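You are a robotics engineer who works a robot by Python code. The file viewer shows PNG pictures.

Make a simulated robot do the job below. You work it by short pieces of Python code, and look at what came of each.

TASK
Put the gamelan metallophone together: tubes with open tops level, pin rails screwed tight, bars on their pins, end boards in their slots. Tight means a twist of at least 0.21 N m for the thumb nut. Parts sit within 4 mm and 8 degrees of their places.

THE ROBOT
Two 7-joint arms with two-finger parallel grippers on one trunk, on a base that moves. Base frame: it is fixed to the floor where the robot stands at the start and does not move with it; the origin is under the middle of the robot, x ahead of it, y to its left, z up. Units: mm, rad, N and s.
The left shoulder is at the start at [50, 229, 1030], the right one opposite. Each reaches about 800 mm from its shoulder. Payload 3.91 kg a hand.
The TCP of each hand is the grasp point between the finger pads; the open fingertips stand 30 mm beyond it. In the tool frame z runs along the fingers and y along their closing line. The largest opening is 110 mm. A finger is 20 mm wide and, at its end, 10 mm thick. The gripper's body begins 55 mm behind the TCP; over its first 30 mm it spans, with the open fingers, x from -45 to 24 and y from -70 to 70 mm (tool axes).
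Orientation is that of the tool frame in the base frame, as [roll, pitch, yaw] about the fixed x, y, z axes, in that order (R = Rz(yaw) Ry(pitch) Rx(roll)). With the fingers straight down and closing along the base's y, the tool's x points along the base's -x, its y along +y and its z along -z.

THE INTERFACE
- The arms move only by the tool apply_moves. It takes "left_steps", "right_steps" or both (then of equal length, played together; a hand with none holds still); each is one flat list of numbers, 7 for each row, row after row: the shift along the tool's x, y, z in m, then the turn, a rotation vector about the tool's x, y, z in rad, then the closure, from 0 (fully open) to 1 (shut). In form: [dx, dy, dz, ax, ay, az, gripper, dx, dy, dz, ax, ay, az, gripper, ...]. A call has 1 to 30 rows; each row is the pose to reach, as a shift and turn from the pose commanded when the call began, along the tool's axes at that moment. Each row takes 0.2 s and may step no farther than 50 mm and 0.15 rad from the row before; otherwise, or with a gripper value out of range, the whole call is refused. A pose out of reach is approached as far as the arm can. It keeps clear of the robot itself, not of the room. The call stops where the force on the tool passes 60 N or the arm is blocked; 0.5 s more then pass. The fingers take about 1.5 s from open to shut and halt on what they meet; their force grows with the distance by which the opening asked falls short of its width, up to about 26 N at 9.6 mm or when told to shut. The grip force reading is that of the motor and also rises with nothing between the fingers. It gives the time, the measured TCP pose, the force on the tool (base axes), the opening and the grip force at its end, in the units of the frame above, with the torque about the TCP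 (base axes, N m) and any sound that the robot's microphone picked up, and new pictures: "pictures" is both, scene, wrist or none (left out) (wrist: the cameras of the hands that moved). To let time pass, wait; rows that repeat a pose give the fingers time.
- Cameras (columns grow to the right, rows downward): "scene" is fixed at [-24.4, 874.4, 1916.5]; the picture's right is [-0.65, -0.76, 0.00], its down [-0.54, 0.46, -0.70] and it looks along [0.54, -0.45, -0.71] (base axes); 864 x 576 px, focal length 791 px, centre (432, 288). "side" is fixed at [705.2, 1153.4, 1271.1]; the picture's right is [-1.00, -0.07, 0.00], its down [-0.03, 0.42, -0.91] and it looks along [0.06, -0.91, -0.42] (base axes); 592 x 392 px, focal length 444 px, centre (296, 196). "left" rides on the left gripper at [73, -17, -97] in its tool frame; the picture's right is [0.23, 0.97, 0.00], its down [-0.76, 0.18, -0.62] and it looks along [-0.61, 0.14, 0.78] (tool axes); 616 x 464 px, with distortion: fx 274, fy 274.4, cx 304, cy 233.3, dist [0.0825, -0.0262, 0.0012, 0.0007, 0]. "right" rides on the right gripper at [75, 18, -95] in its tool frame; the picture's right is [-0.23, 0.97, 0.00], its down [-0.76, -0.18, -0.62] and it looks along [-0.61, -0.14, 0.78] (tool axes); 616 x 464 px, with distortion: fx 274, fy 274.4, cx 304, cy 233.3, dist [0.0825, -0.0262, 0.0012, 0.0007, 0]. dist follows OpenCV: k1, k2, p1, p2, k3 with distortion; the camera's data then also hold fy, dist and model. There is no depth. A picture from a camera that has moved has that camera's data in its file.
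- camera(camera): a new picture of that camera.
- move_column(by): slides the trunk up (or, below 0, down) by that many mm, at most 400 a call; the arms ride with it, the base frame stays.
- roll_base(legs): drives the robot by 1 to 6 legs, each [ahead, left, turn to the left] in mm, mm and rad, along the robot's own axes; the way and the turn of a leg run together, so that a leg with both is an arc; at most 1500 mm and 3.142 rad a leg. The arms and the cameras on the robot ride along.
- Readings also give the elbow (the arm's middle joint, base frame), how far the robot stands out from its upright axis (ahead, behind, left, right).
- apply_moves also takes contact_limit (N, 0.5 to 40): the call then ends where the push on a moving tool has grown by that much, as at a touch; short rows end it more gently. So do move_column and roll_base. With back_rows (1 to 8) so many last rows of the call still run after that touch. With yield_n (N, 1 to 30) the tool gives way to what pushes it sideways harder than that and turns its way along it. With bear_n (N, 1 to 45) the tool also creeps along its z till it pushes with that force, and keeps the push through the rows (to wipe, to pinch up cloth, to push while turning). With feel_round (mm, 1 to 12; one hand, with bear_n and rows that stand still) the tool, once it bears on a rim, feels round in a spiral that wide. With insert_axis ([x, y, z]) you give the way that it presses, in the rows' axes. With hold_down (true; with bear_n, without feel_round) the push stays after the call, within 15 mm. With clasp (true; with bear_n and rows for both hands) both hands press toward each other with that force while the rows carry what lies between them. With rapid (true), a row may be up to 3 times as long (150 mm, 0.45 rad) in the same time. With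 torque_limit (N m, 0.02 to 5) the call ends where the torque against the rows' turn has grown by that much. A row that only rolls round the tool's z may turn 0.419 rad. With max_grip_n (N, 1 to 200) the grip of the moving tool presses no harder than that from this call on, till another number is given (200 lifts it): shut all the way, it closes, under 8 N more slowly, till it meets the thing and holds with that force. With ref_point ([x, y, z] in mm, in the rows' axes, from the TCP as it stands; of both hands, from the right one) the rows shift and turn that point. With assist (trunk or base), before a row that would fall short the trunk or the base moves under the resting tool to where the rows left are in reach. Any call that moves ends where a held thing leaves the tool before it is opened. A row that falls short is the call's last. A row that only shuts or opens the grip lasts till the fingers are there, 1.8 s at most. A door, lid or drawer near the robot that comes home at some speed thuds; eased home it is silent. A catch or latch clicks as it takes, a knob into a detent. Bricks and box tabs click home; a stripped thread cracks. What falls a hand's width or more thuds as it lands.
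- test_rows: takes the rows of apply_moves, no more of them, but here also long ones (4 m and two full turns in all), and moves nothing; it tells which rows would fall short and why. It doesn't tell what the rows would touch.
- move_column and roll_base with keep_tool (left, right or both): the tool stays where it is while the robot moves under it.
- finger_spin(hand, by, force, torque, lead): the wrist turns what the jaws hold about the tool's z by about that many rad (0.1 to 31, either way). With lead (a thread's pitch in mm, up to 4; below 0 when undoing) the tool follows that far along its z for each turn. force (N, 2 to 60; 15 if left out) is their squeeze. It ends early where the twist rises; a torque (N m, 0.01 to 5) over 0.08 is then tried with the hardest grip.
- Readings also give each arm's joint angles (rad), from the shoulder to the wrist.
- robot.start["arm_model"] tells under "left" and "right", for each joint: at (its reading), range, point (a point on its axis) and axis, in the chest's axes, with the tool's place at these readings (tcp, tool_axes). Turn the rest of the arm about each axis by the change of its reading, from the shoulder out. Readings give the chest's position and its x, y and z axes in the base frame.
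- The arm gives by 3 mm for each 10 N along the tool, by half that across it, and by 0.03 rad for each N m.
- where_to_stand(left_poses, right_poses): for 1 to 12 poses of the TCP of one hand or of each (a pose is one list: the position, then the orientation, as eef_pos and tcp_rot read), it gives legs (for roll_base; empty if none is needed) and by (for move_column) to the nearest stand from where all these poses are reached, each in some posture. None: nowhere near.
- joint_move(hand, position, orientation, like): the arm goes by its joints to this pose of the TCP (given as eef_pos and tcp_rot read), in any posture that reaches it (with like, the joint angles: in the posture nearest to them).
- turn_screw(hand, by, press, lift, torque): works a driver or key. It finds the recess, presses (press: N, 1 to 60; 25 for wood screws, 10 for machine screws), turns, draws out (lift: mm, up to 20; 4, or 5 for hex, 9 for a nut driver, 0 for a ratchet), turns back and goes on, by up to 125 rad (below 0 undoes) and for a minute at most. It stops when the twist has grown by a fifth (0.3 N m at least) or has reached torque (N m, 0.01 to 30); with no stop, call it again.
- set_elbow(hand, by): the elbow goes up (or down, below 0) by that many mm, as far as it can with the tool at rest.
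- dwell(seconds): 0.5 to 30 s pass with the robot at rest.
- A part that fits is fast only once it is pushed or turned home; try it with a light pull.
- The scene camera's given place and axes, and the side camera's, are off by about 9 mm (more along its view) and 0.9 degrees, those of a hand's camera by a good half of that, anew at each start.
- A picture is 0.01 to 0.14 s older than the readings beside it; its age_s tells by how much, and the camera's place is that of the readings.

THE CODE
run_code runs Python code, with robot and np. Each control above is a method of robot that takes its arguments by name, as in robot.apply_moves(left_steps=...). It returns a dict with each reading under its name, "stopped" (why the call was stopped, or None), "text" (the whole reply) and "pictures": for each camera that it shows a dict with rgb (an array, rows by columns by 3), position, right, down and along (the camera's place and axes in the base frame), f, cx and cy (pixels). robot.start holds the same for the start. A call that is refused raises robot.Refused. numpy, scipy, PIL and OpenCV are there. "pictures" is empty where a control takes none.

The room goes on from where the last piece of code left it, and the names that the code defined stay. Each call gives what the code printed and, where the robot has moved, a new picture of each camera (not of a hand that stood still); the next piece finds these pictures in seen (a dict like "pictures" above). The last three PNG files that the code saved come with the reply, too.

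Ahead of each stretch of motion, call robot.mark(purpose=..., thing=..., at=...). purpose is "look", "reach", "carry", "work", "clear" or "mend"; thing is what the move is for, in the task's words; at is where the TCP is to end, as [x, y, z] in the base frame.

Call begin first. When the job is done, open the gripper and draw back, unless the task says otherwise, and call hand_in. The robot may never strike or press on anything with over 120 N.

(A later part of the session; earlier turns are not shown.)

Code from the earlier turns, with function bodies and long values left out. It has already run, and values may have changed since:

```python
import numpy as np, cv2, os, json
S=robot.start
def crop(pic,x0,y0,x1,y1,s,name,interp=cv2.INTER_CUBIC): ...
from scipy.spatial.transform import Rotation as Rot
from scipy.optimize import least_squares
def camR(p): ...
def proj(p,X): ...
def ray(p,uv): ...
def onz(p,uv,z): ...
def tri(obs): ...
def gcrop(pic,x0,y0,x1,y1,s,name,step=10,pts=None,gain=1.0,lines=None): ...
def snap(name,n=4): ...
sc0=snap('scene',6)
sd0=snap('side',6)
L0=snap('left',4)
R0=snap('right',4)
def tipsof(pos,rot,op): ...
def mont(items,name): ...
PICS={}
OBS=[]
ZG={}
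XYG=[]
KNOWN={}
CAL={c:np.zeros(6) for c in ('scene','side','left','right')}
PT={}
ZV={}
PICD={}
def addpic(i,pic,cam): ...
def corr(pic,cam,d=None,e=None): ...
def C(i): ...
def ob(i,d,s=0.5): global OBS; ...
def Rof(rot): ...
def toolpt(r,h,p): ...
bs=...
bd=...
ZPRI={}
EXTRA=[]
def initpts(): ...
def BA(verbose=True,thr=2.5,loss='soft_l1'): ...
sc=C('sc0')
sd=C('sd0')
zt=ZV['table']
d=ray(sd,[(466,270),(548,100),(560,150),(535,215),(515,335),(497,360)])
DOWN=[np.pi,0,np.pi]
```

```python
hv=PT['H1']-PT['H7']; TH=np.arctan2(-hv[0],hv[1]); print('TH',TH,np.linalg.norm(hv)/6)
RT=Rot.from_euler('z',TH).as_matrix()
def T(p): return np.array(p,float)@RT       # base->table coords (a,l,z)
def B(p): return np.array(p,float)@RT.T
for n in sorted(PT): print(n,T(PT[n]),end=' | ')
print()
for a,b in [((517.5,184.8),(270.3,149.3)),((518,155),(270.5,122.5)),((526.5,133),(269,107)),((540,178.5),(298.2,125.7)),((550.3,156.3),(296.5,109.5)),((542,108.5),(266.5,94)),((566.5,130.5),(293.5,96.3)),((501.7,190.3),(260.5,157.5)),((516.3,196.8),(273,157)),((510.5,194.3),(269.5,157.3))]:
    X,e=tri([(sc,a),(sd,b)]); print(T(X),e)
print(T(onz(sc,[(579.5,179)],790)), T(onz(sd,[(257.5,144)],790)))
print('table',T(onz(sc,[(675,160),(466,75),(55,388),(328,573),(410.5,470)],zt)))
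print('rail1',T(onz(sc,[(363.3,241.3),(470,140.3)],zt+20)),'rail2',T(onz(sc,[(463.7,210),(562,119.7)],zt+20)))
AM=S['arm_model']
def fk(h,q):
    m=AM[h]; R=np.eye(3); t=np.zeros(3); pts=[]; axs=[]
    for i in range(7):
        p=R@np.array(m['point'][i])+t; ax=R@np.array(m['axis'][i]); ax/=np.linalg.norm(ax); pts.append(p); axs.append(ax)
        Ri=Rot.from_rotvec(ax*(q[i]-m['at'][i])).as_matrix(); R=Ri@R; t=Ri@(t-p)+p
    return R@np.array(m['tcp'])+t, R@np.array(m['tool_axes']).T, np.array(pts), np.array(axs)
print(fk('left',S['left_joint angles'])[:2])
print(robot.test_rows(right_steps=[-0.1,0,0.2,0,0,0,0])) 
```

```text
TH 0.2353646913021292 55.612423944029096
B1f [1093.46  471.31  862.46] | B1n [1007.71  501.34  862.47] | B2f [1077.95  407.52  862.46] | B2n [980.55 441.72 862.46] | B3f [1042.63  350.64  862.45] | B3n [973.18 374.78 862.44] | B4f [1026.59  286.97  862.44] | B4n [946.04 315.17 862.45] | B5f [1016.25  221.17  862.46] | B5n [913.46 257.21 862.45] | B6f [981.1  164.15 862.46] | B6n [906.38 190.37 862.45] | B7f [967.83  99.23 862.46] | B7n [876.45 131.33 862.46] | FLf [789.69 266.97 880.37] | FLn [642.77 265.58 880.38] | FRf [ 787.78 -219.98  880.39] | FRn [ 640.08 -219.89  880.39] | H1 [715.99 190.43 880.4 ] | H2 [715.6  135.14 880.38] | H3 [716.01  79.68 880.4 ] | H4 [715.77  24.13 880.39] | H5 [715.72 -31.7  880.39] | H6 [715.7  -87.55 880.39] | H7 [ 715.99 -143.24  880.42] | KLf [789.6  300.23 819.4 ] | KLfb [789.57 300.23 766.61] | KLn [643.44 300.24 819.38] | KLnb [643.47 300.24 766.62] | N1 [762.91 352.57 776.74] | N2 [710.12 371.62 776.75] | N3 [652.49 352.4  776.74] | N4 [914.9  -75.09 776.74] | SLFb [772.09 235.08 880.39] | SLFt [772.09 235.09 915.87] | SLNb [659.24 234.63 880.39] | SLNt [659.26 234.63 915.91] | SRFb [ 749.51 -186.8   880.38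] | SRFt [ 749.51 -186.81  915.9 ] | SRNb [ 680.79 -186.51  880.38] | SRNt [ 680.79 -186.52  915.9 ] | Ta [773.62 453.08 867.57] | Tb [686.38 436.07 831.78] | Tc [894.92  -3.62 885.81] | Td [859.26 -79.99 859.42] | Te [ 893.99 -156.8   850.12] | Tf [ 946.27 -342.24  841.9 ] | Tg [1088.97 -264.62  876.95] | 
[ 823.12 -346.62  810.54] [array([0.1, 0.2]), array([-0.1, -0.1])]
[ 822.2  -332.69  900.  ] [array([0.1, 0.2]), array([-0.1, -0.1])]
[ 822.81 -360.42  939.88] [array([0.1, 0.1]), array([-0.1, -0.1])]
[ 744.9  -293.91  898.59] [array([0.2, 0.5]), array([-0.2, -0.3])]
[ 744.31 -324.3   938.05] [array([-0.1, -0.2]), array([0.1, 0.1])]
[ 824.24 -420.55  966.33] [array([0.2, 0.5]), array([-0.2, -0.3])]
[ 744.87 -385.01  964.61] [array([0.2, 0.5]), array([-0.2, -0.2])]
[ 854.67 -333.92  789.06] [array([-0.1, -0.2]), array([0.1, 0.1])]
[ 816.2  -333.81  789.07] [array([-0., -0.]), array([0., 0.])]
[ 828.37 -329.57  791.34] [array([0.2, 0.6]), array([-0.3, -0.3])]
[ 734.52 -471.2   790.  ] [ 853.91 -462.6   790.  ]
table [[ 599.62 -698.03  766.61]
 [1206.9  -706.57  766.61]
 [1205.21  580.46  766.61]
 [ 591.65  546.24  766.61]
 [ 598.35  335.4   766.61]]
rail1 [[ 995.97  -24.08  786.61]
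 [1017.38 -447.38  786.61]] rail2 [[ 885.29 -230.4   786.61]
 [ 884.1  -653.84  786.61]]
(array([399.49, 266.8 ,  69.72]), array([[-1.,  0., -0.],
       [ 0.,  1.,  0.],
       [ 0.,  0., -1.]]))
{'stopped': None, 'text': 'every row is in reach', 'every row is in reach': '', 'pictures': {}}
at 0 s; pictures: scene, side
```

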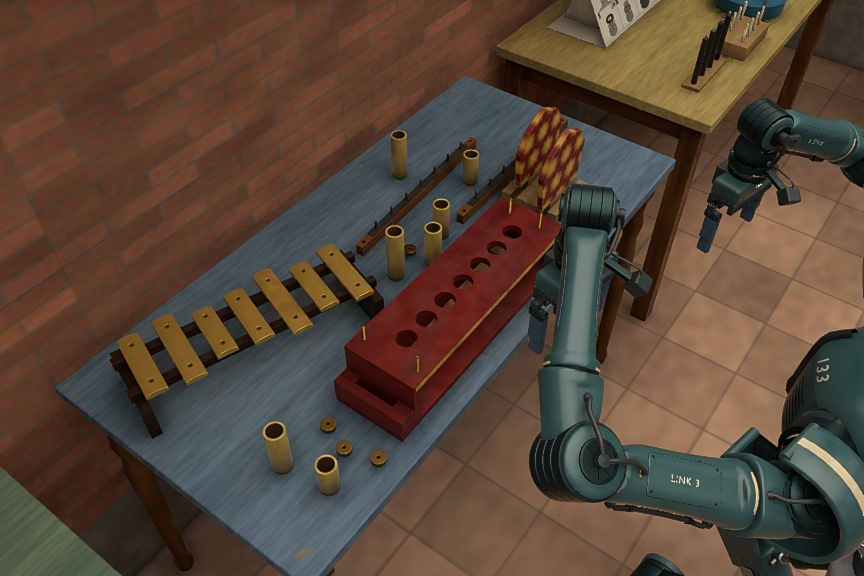

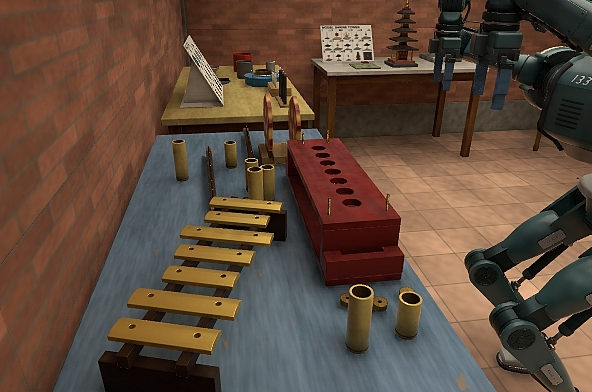

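```python
L0b=snap('left',12)
Lc=C('L0')
gcrop(L0b,170,190,400,285,5,'a.png',gain=1.2)
for u,v in [(335.5,220.7),(335.5,229.5),(306,221),(306,229),(277,221),(247,221),(353,200.5),(200,200.5)]:
    print((u,v),T(onz(Lc,(u,v),778.6)),T(onz(Lc,(u,v),783)))
def boxlines(r,h,x,y,z):
    c=[toolpt(r,h,(a,b,cc)) for a in x for b in y for cc in z]
    E=[(0,1),(2,3),(4,5),(6,7),(0,2),(1,3),(4,6),(5,7),(0,4),(1,5),(2,6),(3,7)]
    return [(c[i],c[j]) for i,j in E]
ls=boxlines(S,'right',(-24,24),(-60,60),(-55,-115))
gcrop(sc0,680,90,830,270,6,'b.png',gain=1.5,lines=[proj(sc,l) for l in ls])
ls=ls+boxlines(S,'left',(-24,24),(-60,60),(-55,-115))
gcrop(sd0,415,0,565,125,7,'c.png',gain=1.6,lines=[proj(sd,l) for l in ls])
```

```text
(335.5, 220.7) [689.82 218.5  778.6 ] [686.56 217.94 783.  ]
(335.5, 229.5) [710.91 220.   778.6 ] [707.43 219.41 783.  ]
(306, 221) [690.9  162.97 778.6 ] [687.63 162.99 783.  ]
(306, 229) [710.13 163.02 778.6 ] [706.66 163.04 783.  ]
(277, 221) [691.31 108.1  778.6 ] [688.03 108.7  783.  ]
(247, 221) [691.76  51.42 778.6 ] [688.49  52.62 783.  ]
(353, 200.5) [645.16 246.23 778.6 ] [642.37 245.37 783.  ]
(200, 200.5) [647.2  -25.55 778.6 ] [644.4  -23.54 783.  ]
at 0 s; pictures: a.png, b.png, c.png
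```

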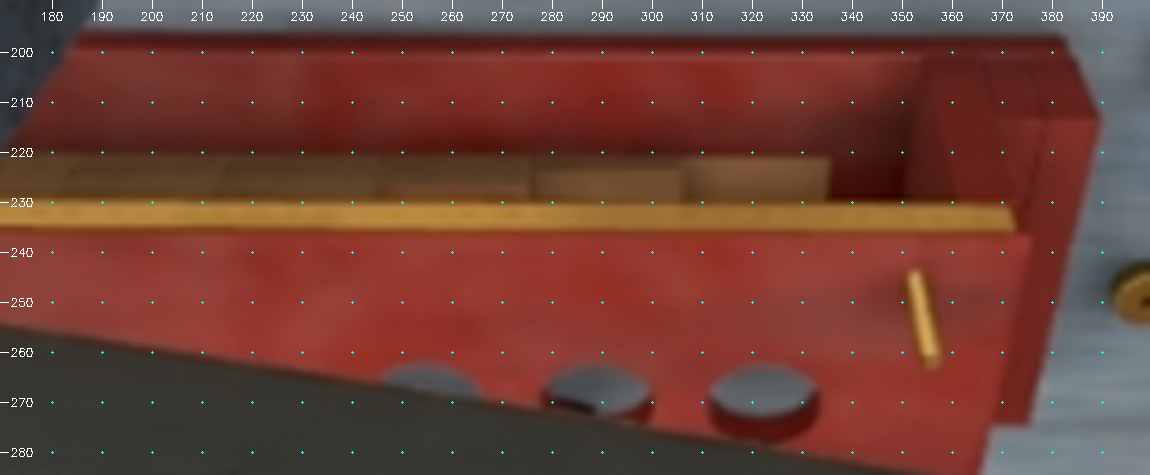

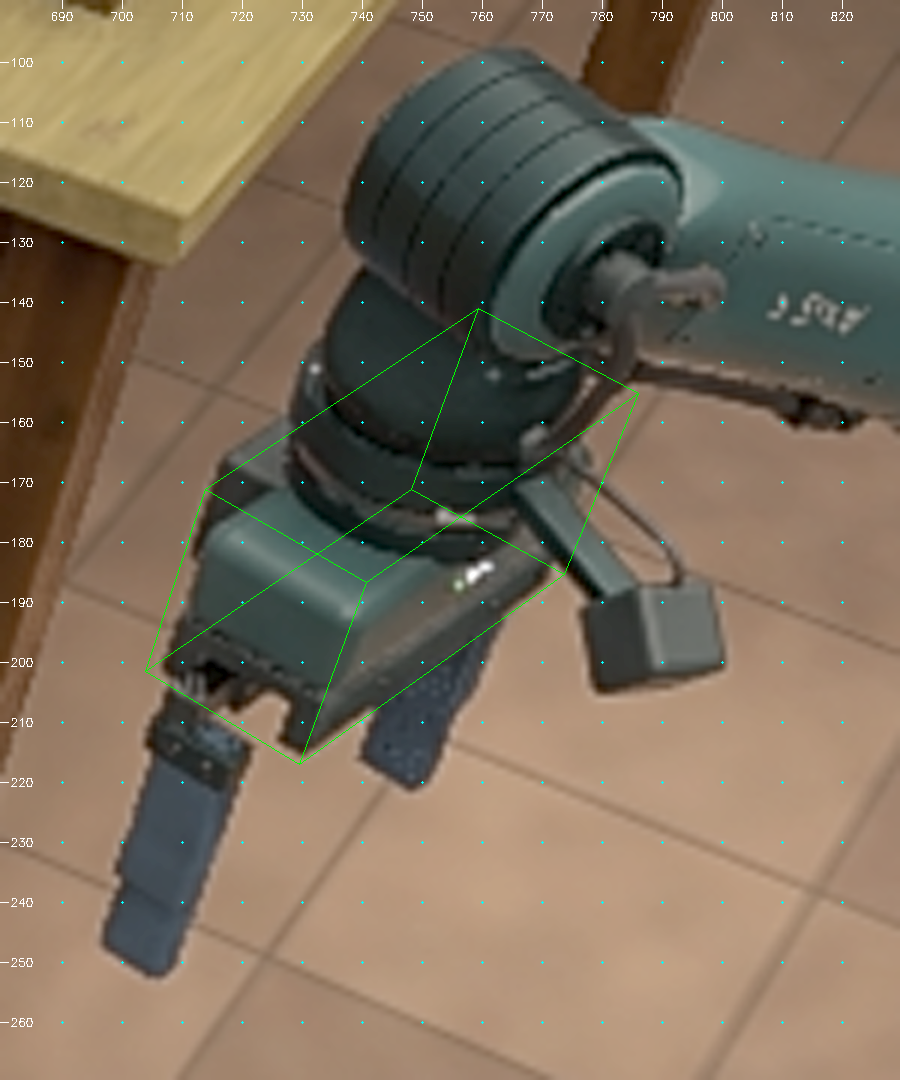

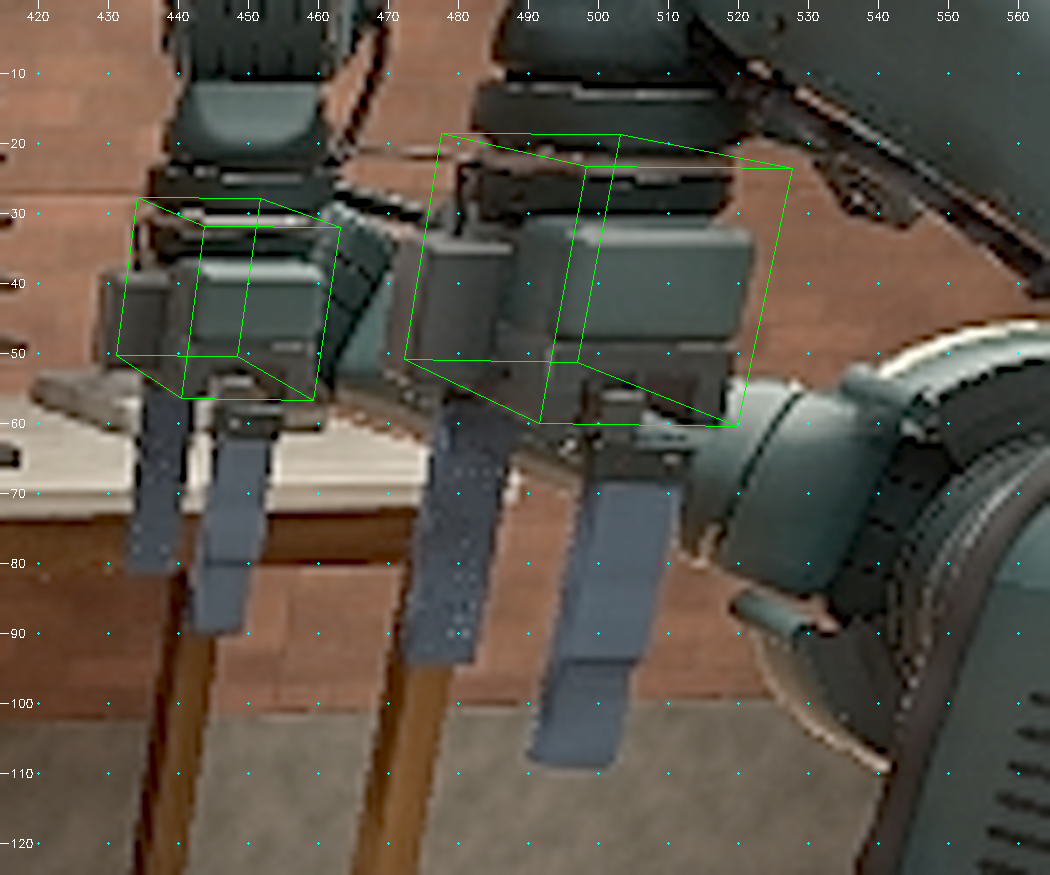

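```python
def mmpp(p,X): return ((np.array(X)-p['position'])@p['along'])/p['f']
print('hole',22*mmpp(sc,PT['H1']),19.7*mmpp(sc,PT['H7']),19.2*mmpp(sd,PT['H1']),'tube',18.8*mmpp(sc,PT['Tc']),18.2*mmpp(sc,PT['Td']),24.6*mmpp(sd,PT['Ta']),23.3*mmpp(sd,PT['Tb']))
print('nut',16*mmpp(sc,PT['N1']),'stud',3.7*mmpp(sc,PT['SLFt']),'barhole',7*mmpp(sd,PT['B1n']))
print('bar B1',T(onz(sd,[(220.5,330.3),(210.5,351),(107.3,336.5),(120,318)],860)))
print('bar B5',T(onz(sd,[(273.5,232.5),(269.5,243.7),(179.7,234.5),(185,225)],860)))
RD=np.diag([-1.,1,-1])
def RR(yaw=0,tilt=0):  # tool orientation in table coords (deg)
    return Rot.from_euler('z',yaw,degrees=True).as_matrix()@Rot.from_euler('y',-tilt,degrees=True).as_matrix()@RD
def emu(h,st,poses,g=0):
    p0=np.array(S[h+'_eef_pos']);R0_=Rof(S[h+'_tcp_rot']); rows=[]
    for p,R in poses:
        q=np.array(p,float)-[st[0],st[1],st[2]-1030]
        rows+=list(R0_.T@(q-p0)/1000)+list(Rot.from_matrix(R0_.T@R).as_rotvec())+[g]
    return robot.test_rows(**{h+'_steps':[float(x) for x in rows]})['text']
for st in [(425,0,1150),(425,-30,1130)]:
    print(st)
    print('Tc',emu('left',st,[((895,-4,980),RR(-25)),((895,-4,902),RR(-25)),((880,0,1040),RR(-25)),((716,190,1040),RR(0)),((716,190,915),RR(0))]))
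    print('Ta',emu('left',st,[((774,453,980),RR(0)),((774,453,883),RR(0)),((760,400,1040),RR(0)),((716,80,1030),RR(-30)),((716,80,915),RR(-30))]))
    print('Tb',emu('left',st,[((686,436,980),RR(0)),((686,436,847),RR(0)),((700,400,1000),RR(0)),((716,-143,990),RR(-50)),((716,-143,915),RR(-50))]))
    for t in (0,10,20): print('Tg',t,emu('right',st,[((1060,-265,960),RR(0,t)),((1089-15*np.sin(np.radians(t)),-265,892),RR(0,t)),((1000,-220,1030),RR(0,t)),((716,135,1030),RR(45,t)),((716,135,915),RR(45,t))]))
    for y in (90,-90):
        print('rail1',y,emu('right',st,[((1000,-235,950),RR(y)),((1007,-235,800),RR(y)),((1000,-235,1000),RR(y)),((761,24,980),RR(y)),((761,24,914),RR(y))]))
        print('rail2',y,emu('right',st,[((900,-442,1000),RR(y)),((900,-442,800),RR(y)),((900,-442,1020),RR(y)),((670,24,980),RR(y)),((670,24,914),RR(y))]))
```

```text
hole 37.337087147227436 38.067881632208554 38.32699920897453 tube 36.09775764301661 36.03570043611069 35.97876710399438 36.34112339405127
nut 27.228125318875687 stud 6.148258606457883 barhole 9.06101474748165
bar B1 [[ 977.67  494.81  860.  ]
 [ 990.2   529.98  860.  ]
 [1122.41  483.91  860.  ]
 [1113.09  449.59  860.  ]]
bar B5 [[ 879.67  250.63  860.  ]
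 [ 891.05  288.52  860.  ]
 [1049.54  232.05  860.  ]
 [1042.3   197.28  860.  ]]
(425, 0, 1150)
Tc every row is in reach
Ta every row is in reach
Tb every row is in reach
Tg 0 right hand would fall short: row 2 (row 2: joint 7 at its end (1 is at the shoulder); short by 22.0 mm and 0.0 rad; another posture of the arm reaches the last pose; with assist the robot looks for a place from which the rows are in reach)
Tg 10 every row is in reach
Tg 20 every row is in reach
rail1 90 right hand would fall short: row 1, 2, 3, 4 (row 1: joint 7 at its end (1 is at the shoulder); short by 146.0 mm and 0.75 rad; another posture of the arm reaches the last pose; with assist the robot looks for a place from which the rows are in reach)
rail2 90 right hand would fall short: row 1, 2, 3, 4 (row 1: joint 7 at its end (1 is at the shoulder); short by 194.0 mm and 0.838 rad; another posture of the arm reaches the last pose; with assist the robot looks for a place from which the rows are in reach)
rail1 -90 every row is in reach
rail2 -90 every row is in reach
(425, -30, 1130)
Tc every row is in reach
Ta every row is in reach
Tb every row is in reach
Tg 0 right hand would fall short: row 2 (row 2: joint 7 at its end (1 is at the shoulder); short by 10.0 mm and 0.0 rad; another posture of the arm reaches the last pose; with assist the robot looks for a place from which the rows are in reach)
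Tg 10 every row is in reach
Tg 20 every row is in reach
rail1 90 right hand would fall short: row 1, 2, 3, 4 (row 1: joint 7 at its end (1 is at the shoulder); short by 130.0 mm and 0.733 rad; another posture of the arm reaches the last pose; with assist the robot looks for a place from which the rows are in reach)
rail2 90 right hand would fall short: row 1, 2, 3, 4 (row 1: joint 6, 7 at its end (1 is at the shoulder); short by 169.0 mm and 0.803 rad; another posture of the arm reaches the last pose; with assist the robot looks for a place from which the rows are in reach)
rail1 -90 every row is in reach
rail2 -90 every row is in reach
at 0 s; pictures: scene, side
```

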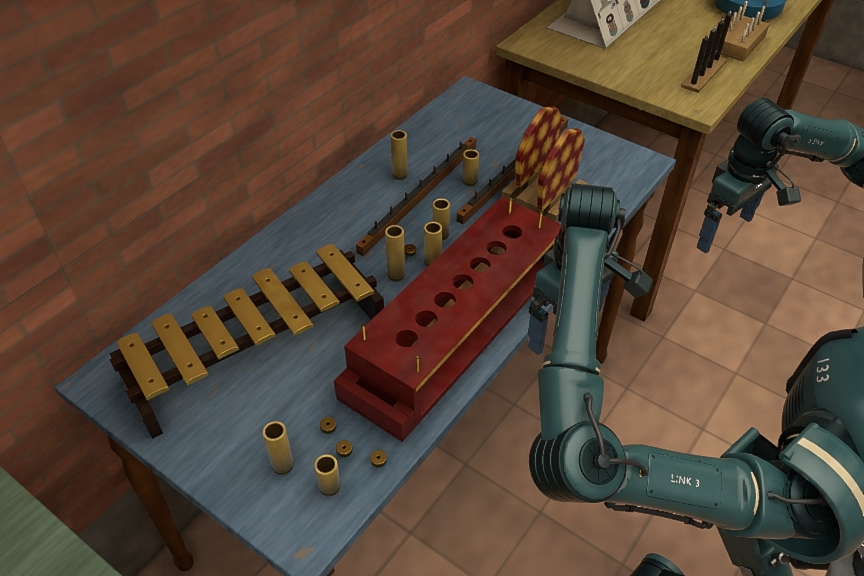

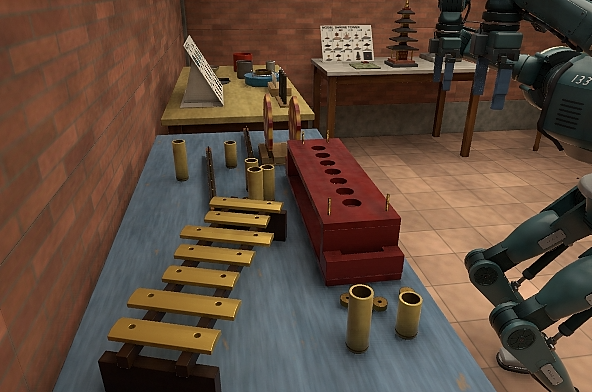

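```python
from scipy.spatial.transform import Slerp
CMD={}; LAST={}
def meas(r,h): return np.array(r[h+'_eef_pos'],float),Rof(r[h+'_tcp_rot'])
def mt(h,r=None):
    p,R=meas(r or LAST['r'],h); return T(p),RT.T@R
def ypr(R):
    M=R@RD.T; a=Rot.from_matrix(M).as_euler('ZYX',degrees=True); return np.array([a[0],-a[1],a[2]])
def rep(r,hs=('left','right')):
    LAST['r']=r
    print('t',r['time_s'],'stopped',r['stopped'],'chest',T(r['chest position']), {k:r[k] for k in r if 'sound' in k or 'heard' in k})
    for h in hs:
        p,R=mt(h,r); s=''
        if h in CMD: s=' err '+str(p-CMD[h][0])+str(np.degrees(Rot.from_matrix(R@CMD[h][1].T).as_rotvec()))
        print(' ',h,p,'ypr',ypr(R),s,'F',T(r[h+'_ft_force']),'M',T(r[h+'_torque']),'op',r[h+'_opening'],'gf',r[h+'_gripper_force'],'\n     q',r[h+'_joint angles'],'elb',T(r[h+'_elbow']))
def resync(r,hs=('left','right')):
    for h in hs: CMD[h]=mt(h,r)
GR={'left':0.,'right':0.}
def mark(purpose,thing,at): robot.mark(purpose=purpose,thing=thing,at=[round(float(x),1) for x in B(at)])
for q4 in (2.513,2.3,2.0,0.6,0.3):
    q=list(S['left_joint angles']);q[3]=q4;P_=fk('left',q)[2];print(q4,np.linalg.norm(P_[5]-P_[1]))
mark('reach','tubes',(815,230,1200))
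r=robot.move_column(by=100); rep(r)
def drive(a,l):
    r=LAST['r']; c=np.array(r['chest position'][:2]); ax=np.array(r['chest axes'])[0]; h0=np.arctan2(ax[1],ax[0])
    d=B((a,l,0))[:2]-c; d=np.array([[np.cos(h0),np.sin(h0)],[-np.sin(h0),np.cos(h0)]])@d; th=TH-h0
    if abs(th)>0.02:
        V=np.array([[np.sin(th),-(1-np.cos(th))],[1-np.cos(th),np.sin(th)]])/th; d=np.linalg.solve(V,d)
    else: th=0.
    print('leg',d,th)
    r=robot.roll_base(legs=[[float(d[0]),float(d[1]),float(th)]]); resync(r); rep(r); return r
r=drive(425,-30); print(r['text'])
```

```text
2.513 226.81114426603193
2.3 285.82573628870966
2.0 363.3343239636496
0.6 594.5867782866046
0.3 609.1352523202112
t 1.8 stopped None chest [   0.69    1.58 1129.9 ] {}
  left [ 451.36  166.02 1199.2 ] ypr [-13.39  -0.06  -0.03]  F [ 1.17 -0.28  0.4 ] M [-0.02  0.03 -0.03] op 109.9 gf 0.0 
     q [2.22, 0.908, -1.583, 1.676, -1.089, 2.009, -2.265] elb [ 317.23  398.3  1254.  ]
  right [ 355.65 -217.64 1149.9 ] ypr [-13.39  -0.06  -0.03]  F [0.33 0.54 0.4 ] M [ 0.02 -0.04  0.03] op 109.6 gf 0.0 
     q [1.836, 0.578, -1.206, 1.765, -1.223, 2.011, -1.833] elb [ 210.69 -445.21 1207.4 ]
leg [426.07  18.5 ] 0.2353646913021292
t 4.5 stopped None chest [ 424.78  -31.42 1129.1 ] {}
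  left [ 825.16  237.63 1199.9 ] ypr [ 0.18 -0.    0.03]  err [0. 0. 0.][0. 0. 0.] F [ 0.28 -0.99 -0.2 ] M [-0.02 -0.01 -0.01] op 109.9 gf 0.0 
     q [2.22, 0.908, -1.583, 1.676, -1.089, 2.011, -2.265] elb [ 639.32  429.66 1252.2 ]
  right [ 821.78 -157.27 1151.  ] ypr [ 0.24 -0.   -0.03]  err [0. 0. 0.][0. 0. 0.] F [-0.05  0.22 -0.6 ] M [ 0.    0.01 -0.03] op 109.6 gf 0.1 
     q [1.836, 0.578, -1.206, 1.765, -1.223, 2.011, -1.833] elb [ 739.38 -413.83 1208.  ]
time_s: 4.5
left_eef_pos: [747.0, 423.5, 1199.9]
left_tcp_rot: [3.141, 0.0, -2.903]
left_ft_force: [0.5, -0.9, -0.2]
left_torque: [-0.02, -0.01, -0.01]
left_opening: 109.9
left_gripper_force: 0.0
left_joint angles: [2.22, 0.908, -1.583, 1.676, -1.089, 2.011, -2.265]
left_elbow: [521.5, 566.9, 1252.2]
right_eef_pos: [835.8, 38.7, 1151.0]
right_tcp_rot: [-3.141, 0.0, -2.902]
right_ft_force: [-0.1, 0.2, -0.6]
right_torque: [0.0, 0.01, -0.03]
right_opening: 109.6
right_gripper_force: 0.1
right_joint angles: [1.836, 0.578, -1.206, 1.765, -1.223, 2.011, -1.833]
right_elbow: [815.5, -230.0, 1208.0]
trunk travel left (down, up): [-349.0, 154.0]
robot x, y, heading: [423.5, 67.5, 0.236]
stands out: [447.0, 295.0, 524.0, 450.0]
chest position: [420.4, 68.5, 1129.1]
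chest axes: [[0.9716, 0.2368, 0.0007], [-0.2368, 0.9716, 0.0001], [-0.0007, -0.0003, 1.0]]
at 5 s; pictures: scene, right, left, side
```

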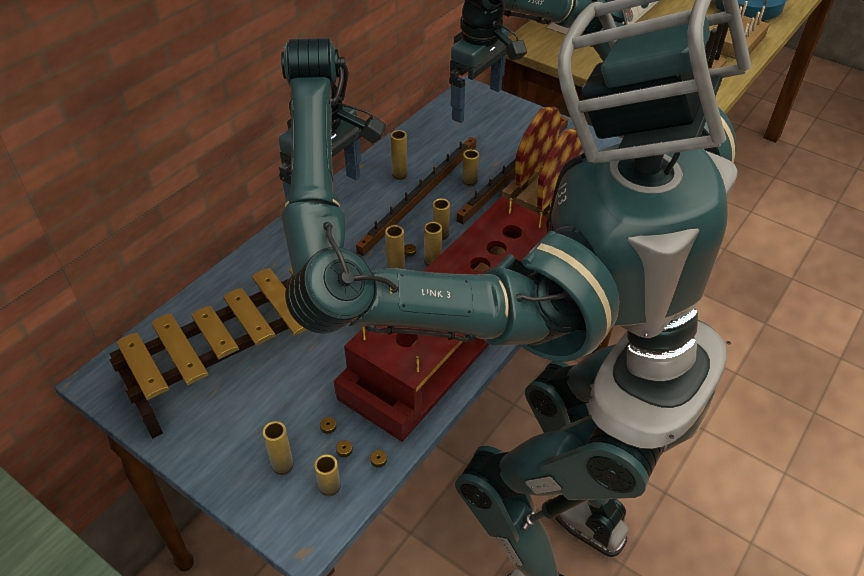

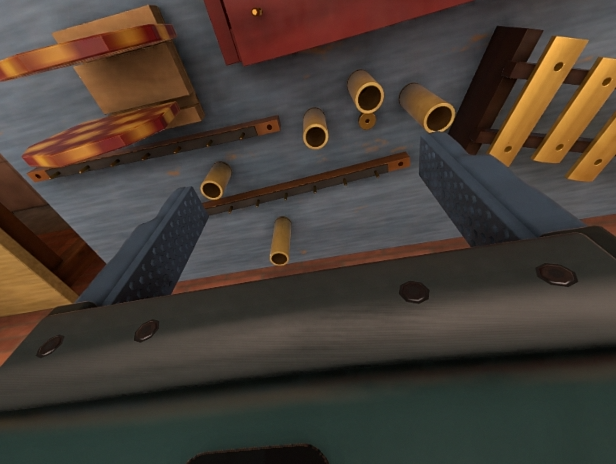

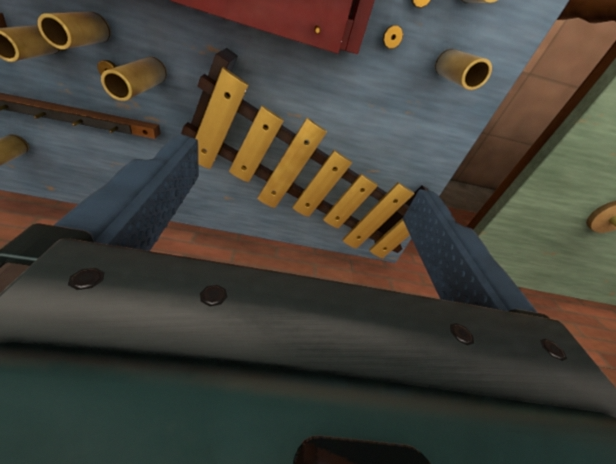

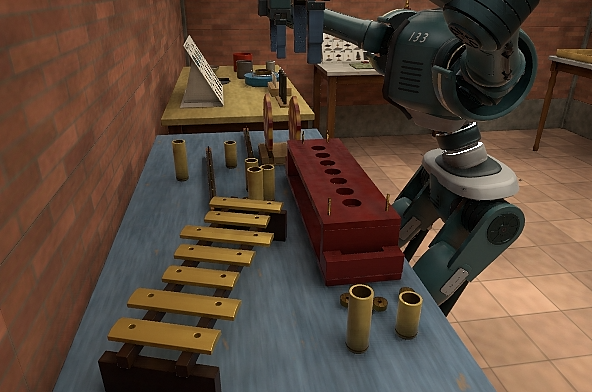

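```python
L1=snap('left',6);R1=snap('right',4);sc1=snap('scene',3);sd1=snap('side',3); r1=LAST['r']
addpic('L1',L1,'left');addpic('R1',R1,'right');addpic('sc1',sc1,'scene');addpic('sd1',sd1,'side')
ob('sc0',dict(RAl=(363.3,241.3),RAr=(470,140.3),RBl=(463.7,210),RBr=(562,119.7)),0.4)
for n in ('RAl','RAr','RBl','RBr'): ZG[n]='rail'
ZV['rail']=786.6; initpts()
def allp(i): 
    c=C(i); ns=[n for n in PT if (PT[n]-c['position'])@c['along']>50]; return proj(c,[PT[n] for n in ns])
gcrop(R1,15,0,315,280,4,'a.png',gain=1.3,pts=allp('R1'),step=20)
gcrop(R1,300,0,616,200,4,'b.png',gain=1.3,pts=allp('R1'),step=20)
gcrop(L1,0,0,520,270,3,'c.png',gain=1.2,pts=allp('L1'),step=20)
```

```text
at 5 s; pictures: a.png, b.png, c.png
```

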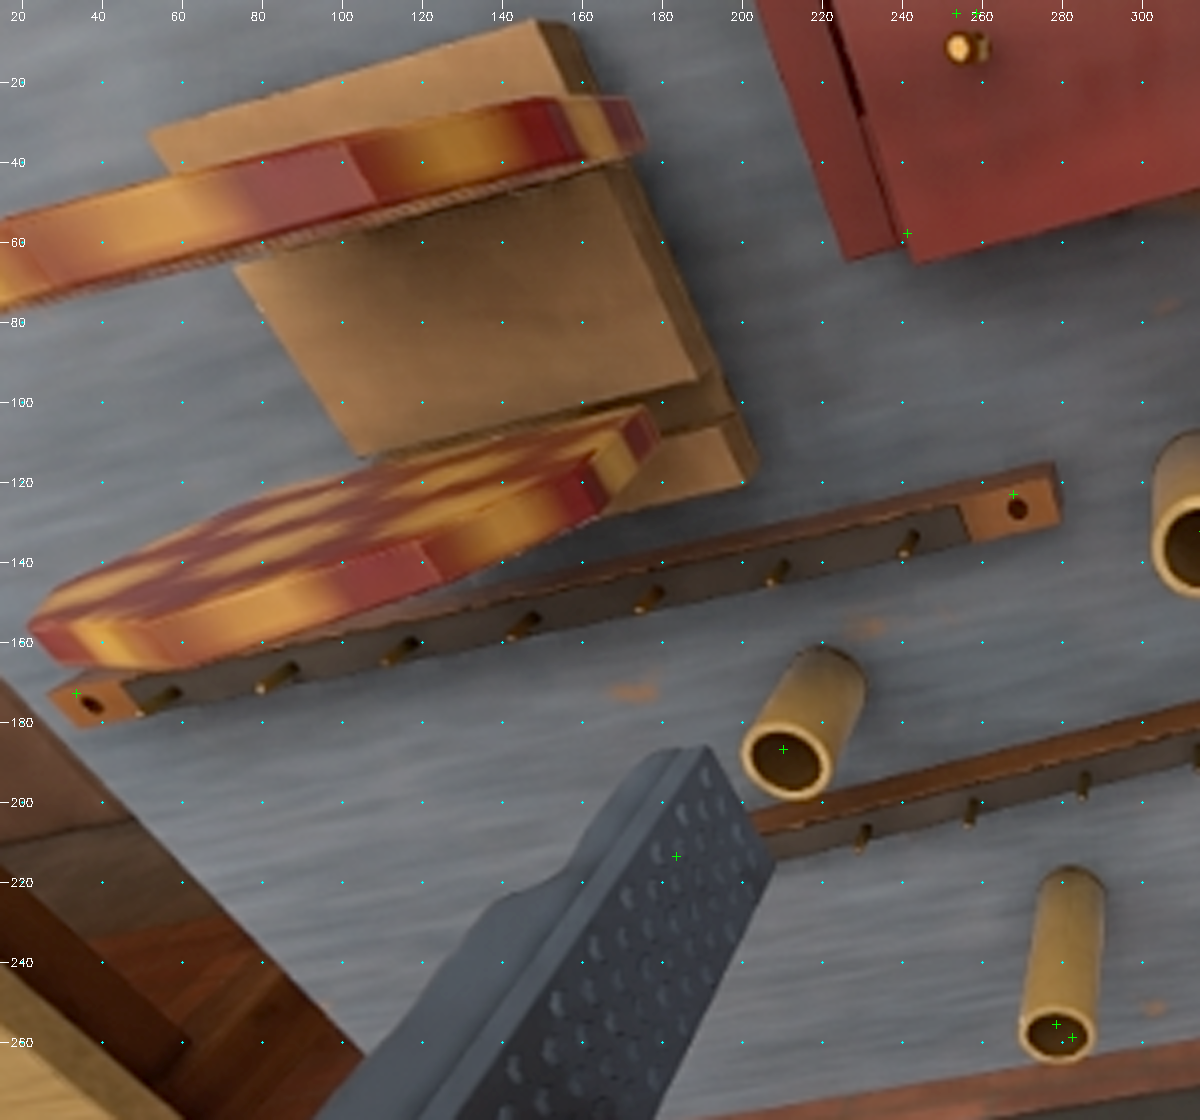

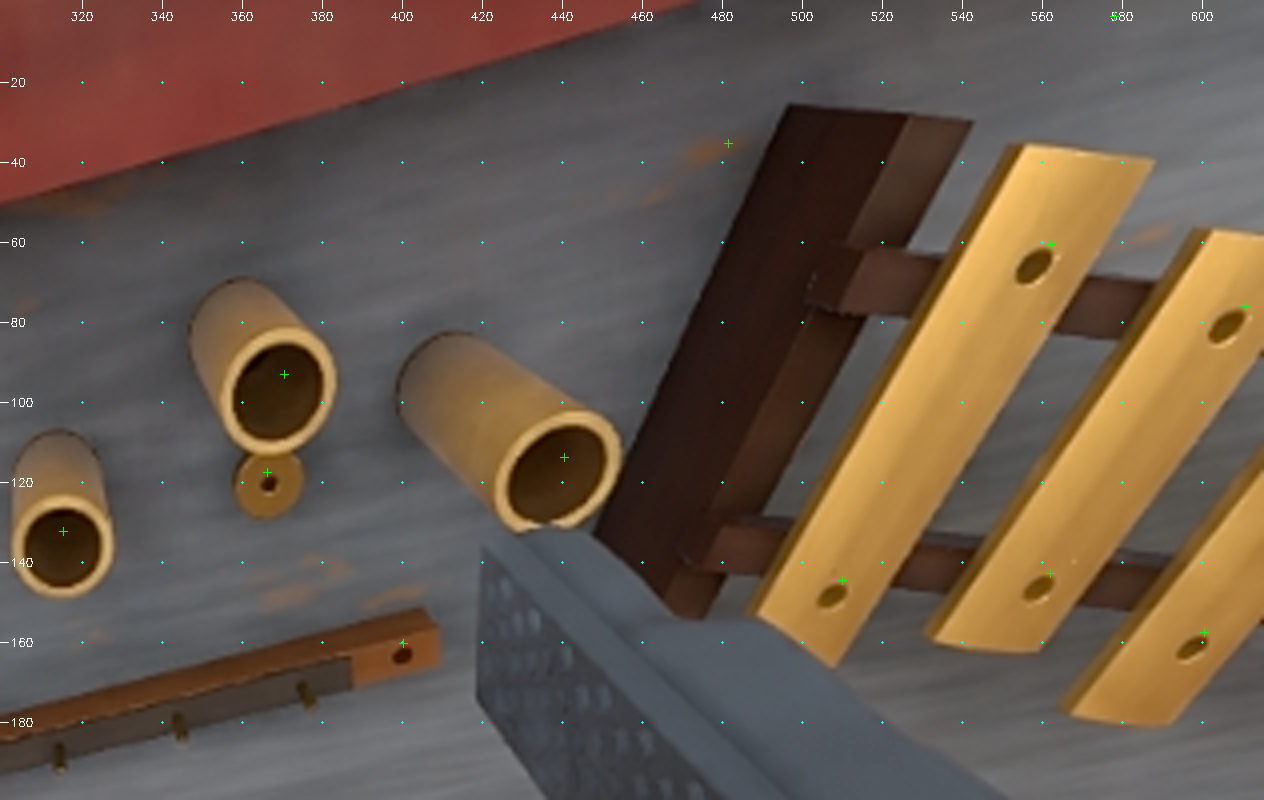

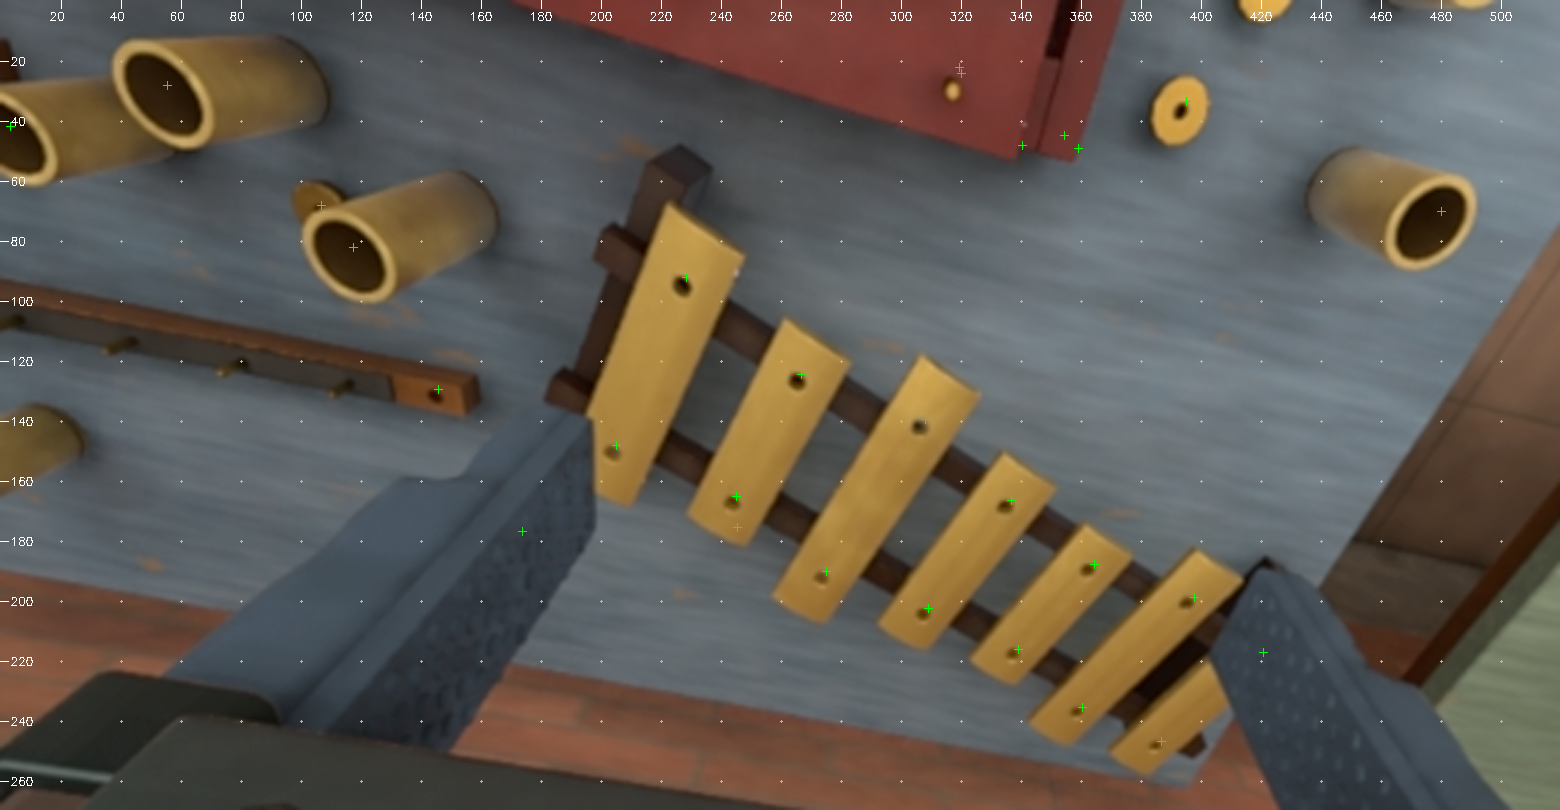

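```python
def addtips(r,tag):
    out={}
    for h in('left','right'):
        o=r[h+'_opening']/2
        for nm,p in dict(mp=(10,-o,30),mm=(-10,-o,30),pp=(10,o,30),pm=(-10,o,30),
                     Ppp=(10,o+9,30),Ppm=(-10,o+9,30),Mmp=(10,-o-9,30),Mmm=(-10,-o-9,30)).items(): KNOWN[h[0]+tag+nm]=out[h[0]+tag+nm]=toolpt(r,h,p)
    return out
tp=addtips(r1,'1')
ns=[n for n in tp if n[2:] in('mp','mm','Ppp','Ppm')]
for n in ns: print(n,proj(C('sc1'),tp[n]),proj(C('sd1'),tp[n]))
P1=proj(C('sc1'),[tp[n] for n in ns])
mont([(sc1,335,150,370,190,10,dict(gain=1.6,pts=P1)),(sc1,442,90,477,130,10,dict(gain=1.6,pts=P1)),(sc1,482,60,517,100,10,dict(gain=1.6,pts=P1))],'a.png')
gcrop(sd1,260,20,340,75,12,'b.png',gain=1.6,pts=proj(C('sd1'),[tp[n] for n in ns]))
ob('R1',dict(RBl=(269,126.8),RBr=(37.5,175.7),RAl=(400.1,163.1),Tf=(211,189.5),Tg=(278.8,258),Te=(315.1,136),Td=(368.8,97.2),Tc=(438.8,117.6),N4=(366.7,120.4),
   SRFt=(254.2,11.5),FRf=(243.8,65.8),B7n=(558,66),B7f=(507.6,148.3),B6n=(606.2,81),B6f=(559.2,146.3),B5f=(597.6,161.3)),0.5)
ob('L1',dict(Tc=(116,84.8),Td=(54.4,31),Ta=(476.5,73.2),N1=(393.2,36.6),SLFt=(317.2,30),RAl=(145,131.2),FLf=(338.5,53),KLf=(357.3,53.3),
  B7n=(227,94.8),B7f=(204,150.3),B6n=(265.6,126.5),B6f=(243.8,167),B5n=(306,141.8),B5f=(273.5,192.2),B4n=(334.6,168.3),B4f=(307.2,204.2),B3n=(362.2,189.4),B3f=(337.3,217.4),B2n=(395.3,200.4),B2f=(358.6,236.7),B1f=(384.8,248)),0.5)
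BA()
for n in sorted(PT): print(n,T(PT[n]),end=' | ')
```

```text
l1mp [[353.67 179.04]] [[303.45  51.49]]
l1mm [[343.41 174.01]] [[291.82  51.69]]
l1Ppp [[299.04 221.86]] [[317.78  62.39]]
l1Ppm [[288.57 216.22]] [[304.31  62.69]]
r1mp [[498.05  90.87]] [[277.64  50.58]]
r1mm [[488.8   87.22]] [[269.81  50.72]]
r1Ppp [[460.8  121.42]] [[284.1   57.46]]
r1Ppm [[451.31 117.42]] [[275.47  57.63]]
rms 0.41745801615960776 3
scene [ -2.42   4.22 -11.39] [ 1.23 -0.25  0.26] +- [2.36 2.16 2.09] [0.09 0.1  0.08]
side [-4.6   0.81 -8.39] [0.66 0.02 0.53] +- [1.83 1.3  1.93] [0.07 0.09 0.09]
left [-1.53  3.88  3.95] [0.51 0.25 0.34] +- [0.53 0.52 0.54] [0.15 0.12 0.1 ]
right [-0.11  9.07 11.31] [-0.1   0.03  0.19] +- [0.53 0.66 0.57] [0.2  0.13 0.1 ]
{'bar': (858.7, 0.9), 'nut': (773.5, 1.0), 'rail': (783.0, 1.5), 'slot': (816.7, 1.1), 'stud': (913.4, 0.8), 'table': (763.3, 1.2), 'top': (877.6, 0.7)}
B1f [1100.31  473.7   858.67] | B1n [1013.83  503.82  858.68] | B2f [1084.47  409.41  858.68] | B2n [986.25 443.65 858.68] | B3f [1048.64  352.05  858.66] | B3n [978.64 376.24 858.66] | B4f [1032.46  287.75  858.65] | B4n [951.15 315.94 858.66] | B5f [1021.86  221.64  858.68] | B5n [918.24 257.47 858.66] | B6f [986.02 164.29 858.67] | B6n [910.8  190.51 858.66] | B7f [972.65  98.91 858.67] | B7n [880.61 130.99 858.68] | FLf [793.95 268.49 877.62] | FLn [644.92 267.05 877.64] | FRf [ 792.98 -220.62  877.63] | FRn [ 641.56 -221.9   877.63] | H1 [718.64 190.94 877.65] | H2 [718.18 135.32 877.63] | H3 [718.56  79.5  877.64] | H4 [718.26  23.7  877.63] | H5 [718.15 -32.36 877.64] | H6 [718.07 -88.42 877.63] | H7 [ 718.3  -144.3   877.66] | KLf [793.4  302.13 816.67] | KLfb [793.35 302.13 763.24] | KLn [645.33 302.08 816.66] | KLnb [645.35 302.08 763.27] | N1 [765.92 354.82 773.52] | N2 [712.66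 373.83 773.52] | N3 [654.58 354.28 773.52] | N4 [917.71 -74.53 773.54] | RAl [1000.07  -24.21  782.96] | RAr [1020.97 -448.6   782.96] | RBl [ 888.71 -231.23  782.96] | RBr [ 886.7  -655.39  782.96] | SLFb [776.41 235.32 877.62] | SLFt [776.46 235.31 913.33] | SLNb [661.47 235.5  877.65] | SLNt [661.49 235.49 913.4 ] | SRFb [ 752.87 -188.41  877.61] | SRFt [ 752.9  -188.41  913.36] | SRNb [ 682.83 -187.83  877.63] | SRNt [ 682.83 -187.84  913.37] | Ta [776.99 455.3  864.58] | Tb [688.86 438.38 828.78] | Tc [898.55  -4.47 882.76] | Td [862.64 -81.51 855.58] | Te [ 897.64 -158.18  846.46] | Tf [ 950.12 -345.18  837.51] | Tg [1094.28 -266.95  872.8 ] |
at 5 s; pictures: a.png, b.png
```

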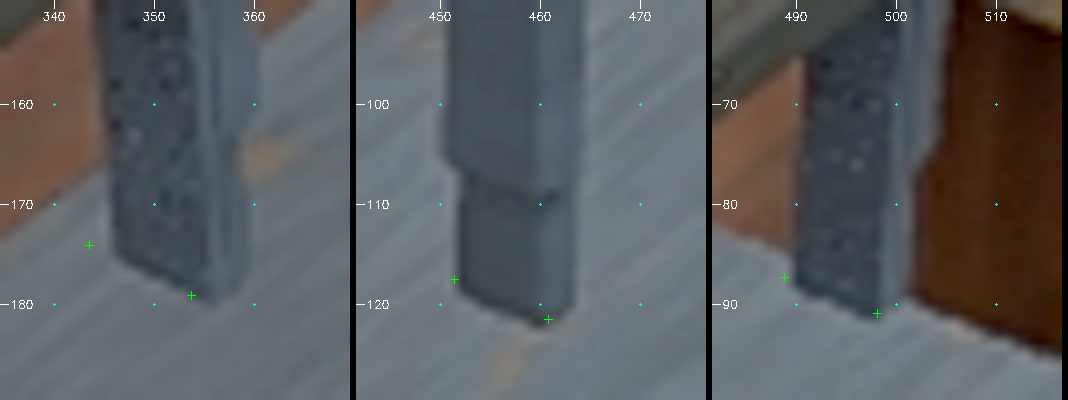

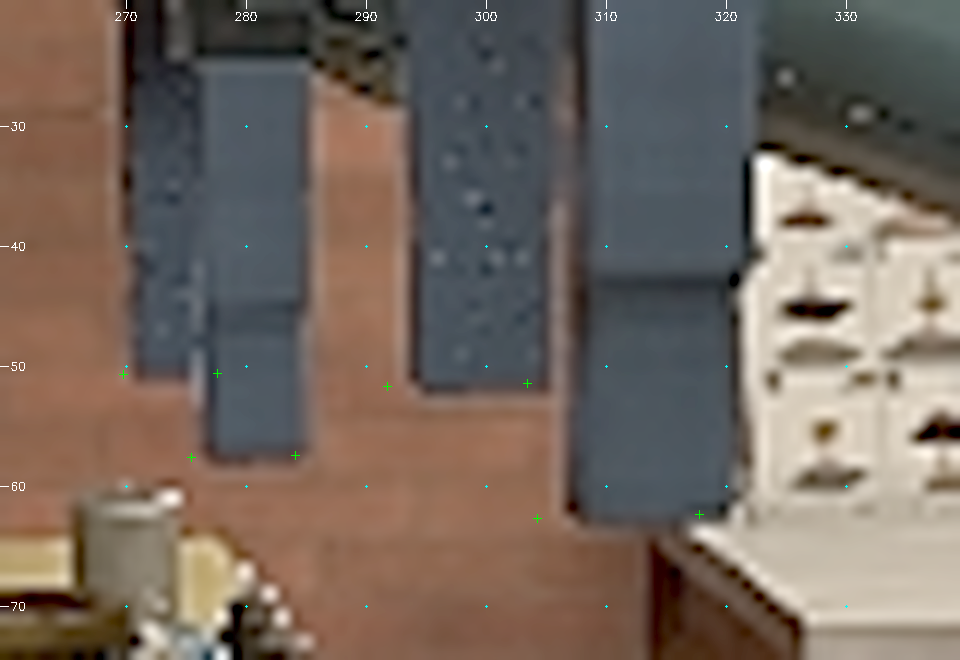

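```python
ob('sc1',dict(l1mp=(355,180.3),l1mm=(345.7,175.3),r1Ppm=(451.5,118.5),r1Ppp=(460.5,122.7),r1mm=(489.7,88.3),r1mp=(498.3,92)),0.6)
ob('sd1',dict(l1mm=(293.8,52.3),l1mp=(305.3,52.3),l1Ppm=(306.8,63.3),l1Ppp=(320.3,63.2),r1mm=(270.7,51.3),r1Ppm=(276.7,58.2),r1Ppp=(285,58)),0.5)
def frame_con(P,Z):
    H=np.array([P[f'H{i}'][:2] for i in range(1,8)]); c=H.mean(0); k=np.arange(7)-3; d=(k@H)/28; u=d/np.linalg.norm(d); n=np.array([-u[1],u[0]])
    r=list(((H-c-np.outer(k,d))/.1).ravel())
    S_=[P[x][:2]-c for x in('SLFb','SLNb','SRFb','SRNb')]
    r+=[(S_[0]+S_[1])@n/.2,(S_[2]+S_[3])@n/.2,(S_[0]-S_[1])@u/.1,(S_[2]-S_[3])@u/.1,(S_[0]+S_[2])@u/.3]
    return r
EXTRA[:]=[frame_con]
BA()
def show(ns): 
    for n in ns: print(n,T(PT[n]),end=' | ')
    print()
show(['H1','H7','SLFt','SLNt','SRFt','SRNt','Ta','Tb','Tc','Td','Te','Tf','Tg'])
def gv(op): return float(np.clip(1-op/110.,0,1))
def plan(h,wps,v=42.,w=0.12,rad=45.,start=None,vend=None):
    """wps: list of (pos,R or None,opening or None) in table coords -> list of (p,R,g) rows with rounded corners and eased ends"""
    p0,R0_=start[:2] if start else CMD[h]; g0=start[2] if start else GR[h]
    P=[np.array(p0,float)];Rs=[R0_];G=[g0]
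    for wp in wps:
        P.append(np.array(wp[0],float)); Rs.append(Rs[-1] if len(wp)<2 or wp[1] is None else wp[1]); G.append(G[-1] if len(wp)<3 or wp[2] is None else gv(wp[2]))
    n=len(P)-1; sl=Slerp(np.arange(n+1),Rot.from_matrix(Rs)); L=[max(np.linalg.norm(P[i+1]-P[i]),1e-6) for i in range(n)]
    lin=lambda s:(lambda i:P[i]+(P[i+1]-P[i])*(s-i))(min(int(s),n-1))
    ss=np.linspace(0,n,200*n+1); X=np.array([lin(s) for s in ss])
    for i in range(1,n):
        rr=rad[i-1] if hasattr(rad,'__len__') else rad
        a=min(rr/L[i-1],.5);b=min(rr/L[i],.5)
        if rr<=0: continue
        m=(ss>i-a)&(ss<i+b); t=np.where(ss[m]<i,(ss[m]-(i-a))/a*.5,.5+(ss[m]-i)/b*.5)[:,None]
        X[m]=(1-t)**2*lin(i-a)+2*t*(1-t)*P[i]+t*t*lin(i+b)
    Q=sl(ss); da=(Q[1:]*Q[:-1].inv()).magnitude(); dp=np.linalg.norm(np.diff(X,axis=0),axis=1)
    c=np.r_[0,np.cumsum(np.maximum(np.maximum(dp/v,da/w),1e-9))]; tot=c[-1]
    N=max(2,int(np.ceil(tot+1.6)))
    prof=np.ones(N); prof[0]=.45; prof[-1]=.3
    if N>3: prof[-2]=.65
    if prof.sum()<tot: N+=1; prof=np.r_[.45,np.ones(N-3),.65,.3]
    cs=np.cumsum(prof)/prof.sum()*tot; s2=np.clip(np.interp(cs,c,ss),0,n); s2[-1]=n
    return [(np.array([np.interp(s,ss,X[:,k]) for k in range(3)]),sl(s).as_matrix(),float(np.interp(s,np.arange(n+1),G))) for s in s2]
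def hold(h,n,op=None,last=None):
    p,R,g=last if last else (*CMD[h],GR[h]); return [(p,R,g if op is None else gv(op))]*n
def torows(h,rows):
    p0,R0_=CMD[h]; out=[]
    for p,R,g in rows: out+=list(R0_.T@(p-p0)/1000)+list(Rot.from_matrix(R0_.T@R).as_rotvec())+[g]
    return [float(x) for x in out]
def pad(D):
    N=max(len(v) for v in D.values()); return {h:v+[v[-1]]*(N-len(v)) for h,v in D.items()}
def test(**D):
    D=pad(D); N=len(list(D.values())[0]); idx=np.unique(np.linspace(0,N-1,min(N,30)).round().astype(int))
    t=robot.test_rows(**{h+'_steps':torows(h,[v[i] for i in idx]) for h,v in D.items()})['text']; print('test',N,t); return t.startswith('every')
def go(left=None,right=None,chk=True,**kw):
    D={h:v for h,v in(('left',left),('right',right)) if v}
    if chk and not test(**D): raise RuntimeError('not in reach')
    D=pad(D); N=len(list(D.values())[0])
    for i0 in range(0,N,30):
        r=robot.apply_moves(**{h+'_steps':torows(h,v[i0:i0+30]) for h,v in D.items()},**kw)
        for h,v in D.items():
            e=v[i0:i0+30][-1]; CMD[h]=(e[0],e[1]); GR[h]=e[2]
        if r['stopped'] or any(k in kw for k in('bear_n','yield_n')): resync(r,list(D))
        if r['stopped']: break
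    rep(r,list(D))
    ex=[l for l in r['text'].split('\n') if not l.startswith(('left_','right_','time_s','trunk travel','robot x','stands out','chest '))]
    if ex: print('  TEXT',ex)
    return r
def tcp_for(pt,R,d):  # TCP such that tool point (0,0,d) is at pt
    return np.array(pt,float)-R[:,2]*d
tc=T(PT['Tc']); tg=T(PT['Tg'])
RL=RR(0); RG=RR(-25,14)
pl=plan('left',[((885,40,1040),RL,75),(tc+[0,0,70],RL,64)])
pr=plan('right',[((1000,-250,1040),RR(-18,9),75),(tcp_for(tg+[0,0,50],RG,18),RG,64)])
test(left=pl,right=pr)
test(right=pr+plan('right',[(tcp_for(tg-[0,0,0],RG,18),RG)],start=pr[-1]))
```

```text
rms 0.4462064519188505 3
scene [ -1.79   5.94 -10.34] [ 1.12 -0.23  0.18] +- [1.94 1.8  1.33] [0.08 0.08 0.05]
side [-3.43 -0.52 -7.6 ] [0.64 0.08 0.33] +- [0.95 0.87 1.13] [0.05 0.06 0.06]
left [-1.29  3.75  3.18] [0.61 0.34 0.36] +- [0.51 0.49 0.48] [0.1  0.1  0.09]
right [-0.19  9.13 10.49] [-0.03  0.03  0.16] +- [0.51 0.59 0.52] [0.15 0.12 0.09]
{'bar': (860.5, 0.6), 'nut': (774.9, 0.8), 'rail': (785.2, 1.2), 'slot': (817.8, 1.0), 'stud': (914.6, 0.7), 'table': (764.5, 1.1), 'top': (879.0, 0.5)}
H1 [718.68 190.83 879.01] | H7 [ 717.81 -144.13  879.03] | SLFt [776.37 234.85 914.57] | SLNt [661.33 235.15 914.63] | SRFt [ 752.77 -188.37  914.6 ] | SRNt [ 682.65 -188.18  914.6 ] | Ta [777.21 454.45 865.71] | Tb [689.22 437.72 829.86] | Tc [898.23  -4.77 884.55] | Td [862.36 -81.66 857.41] | Te [ 897.21 -158.18  848.57] | Tf [ 949.37 -344.6   840.08] | Tg [1093.21 -266.73  875.5 ] | 
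test 11 every row is in reach
test 14 every row is in reach
at 5 s; pictures: scene, side
```

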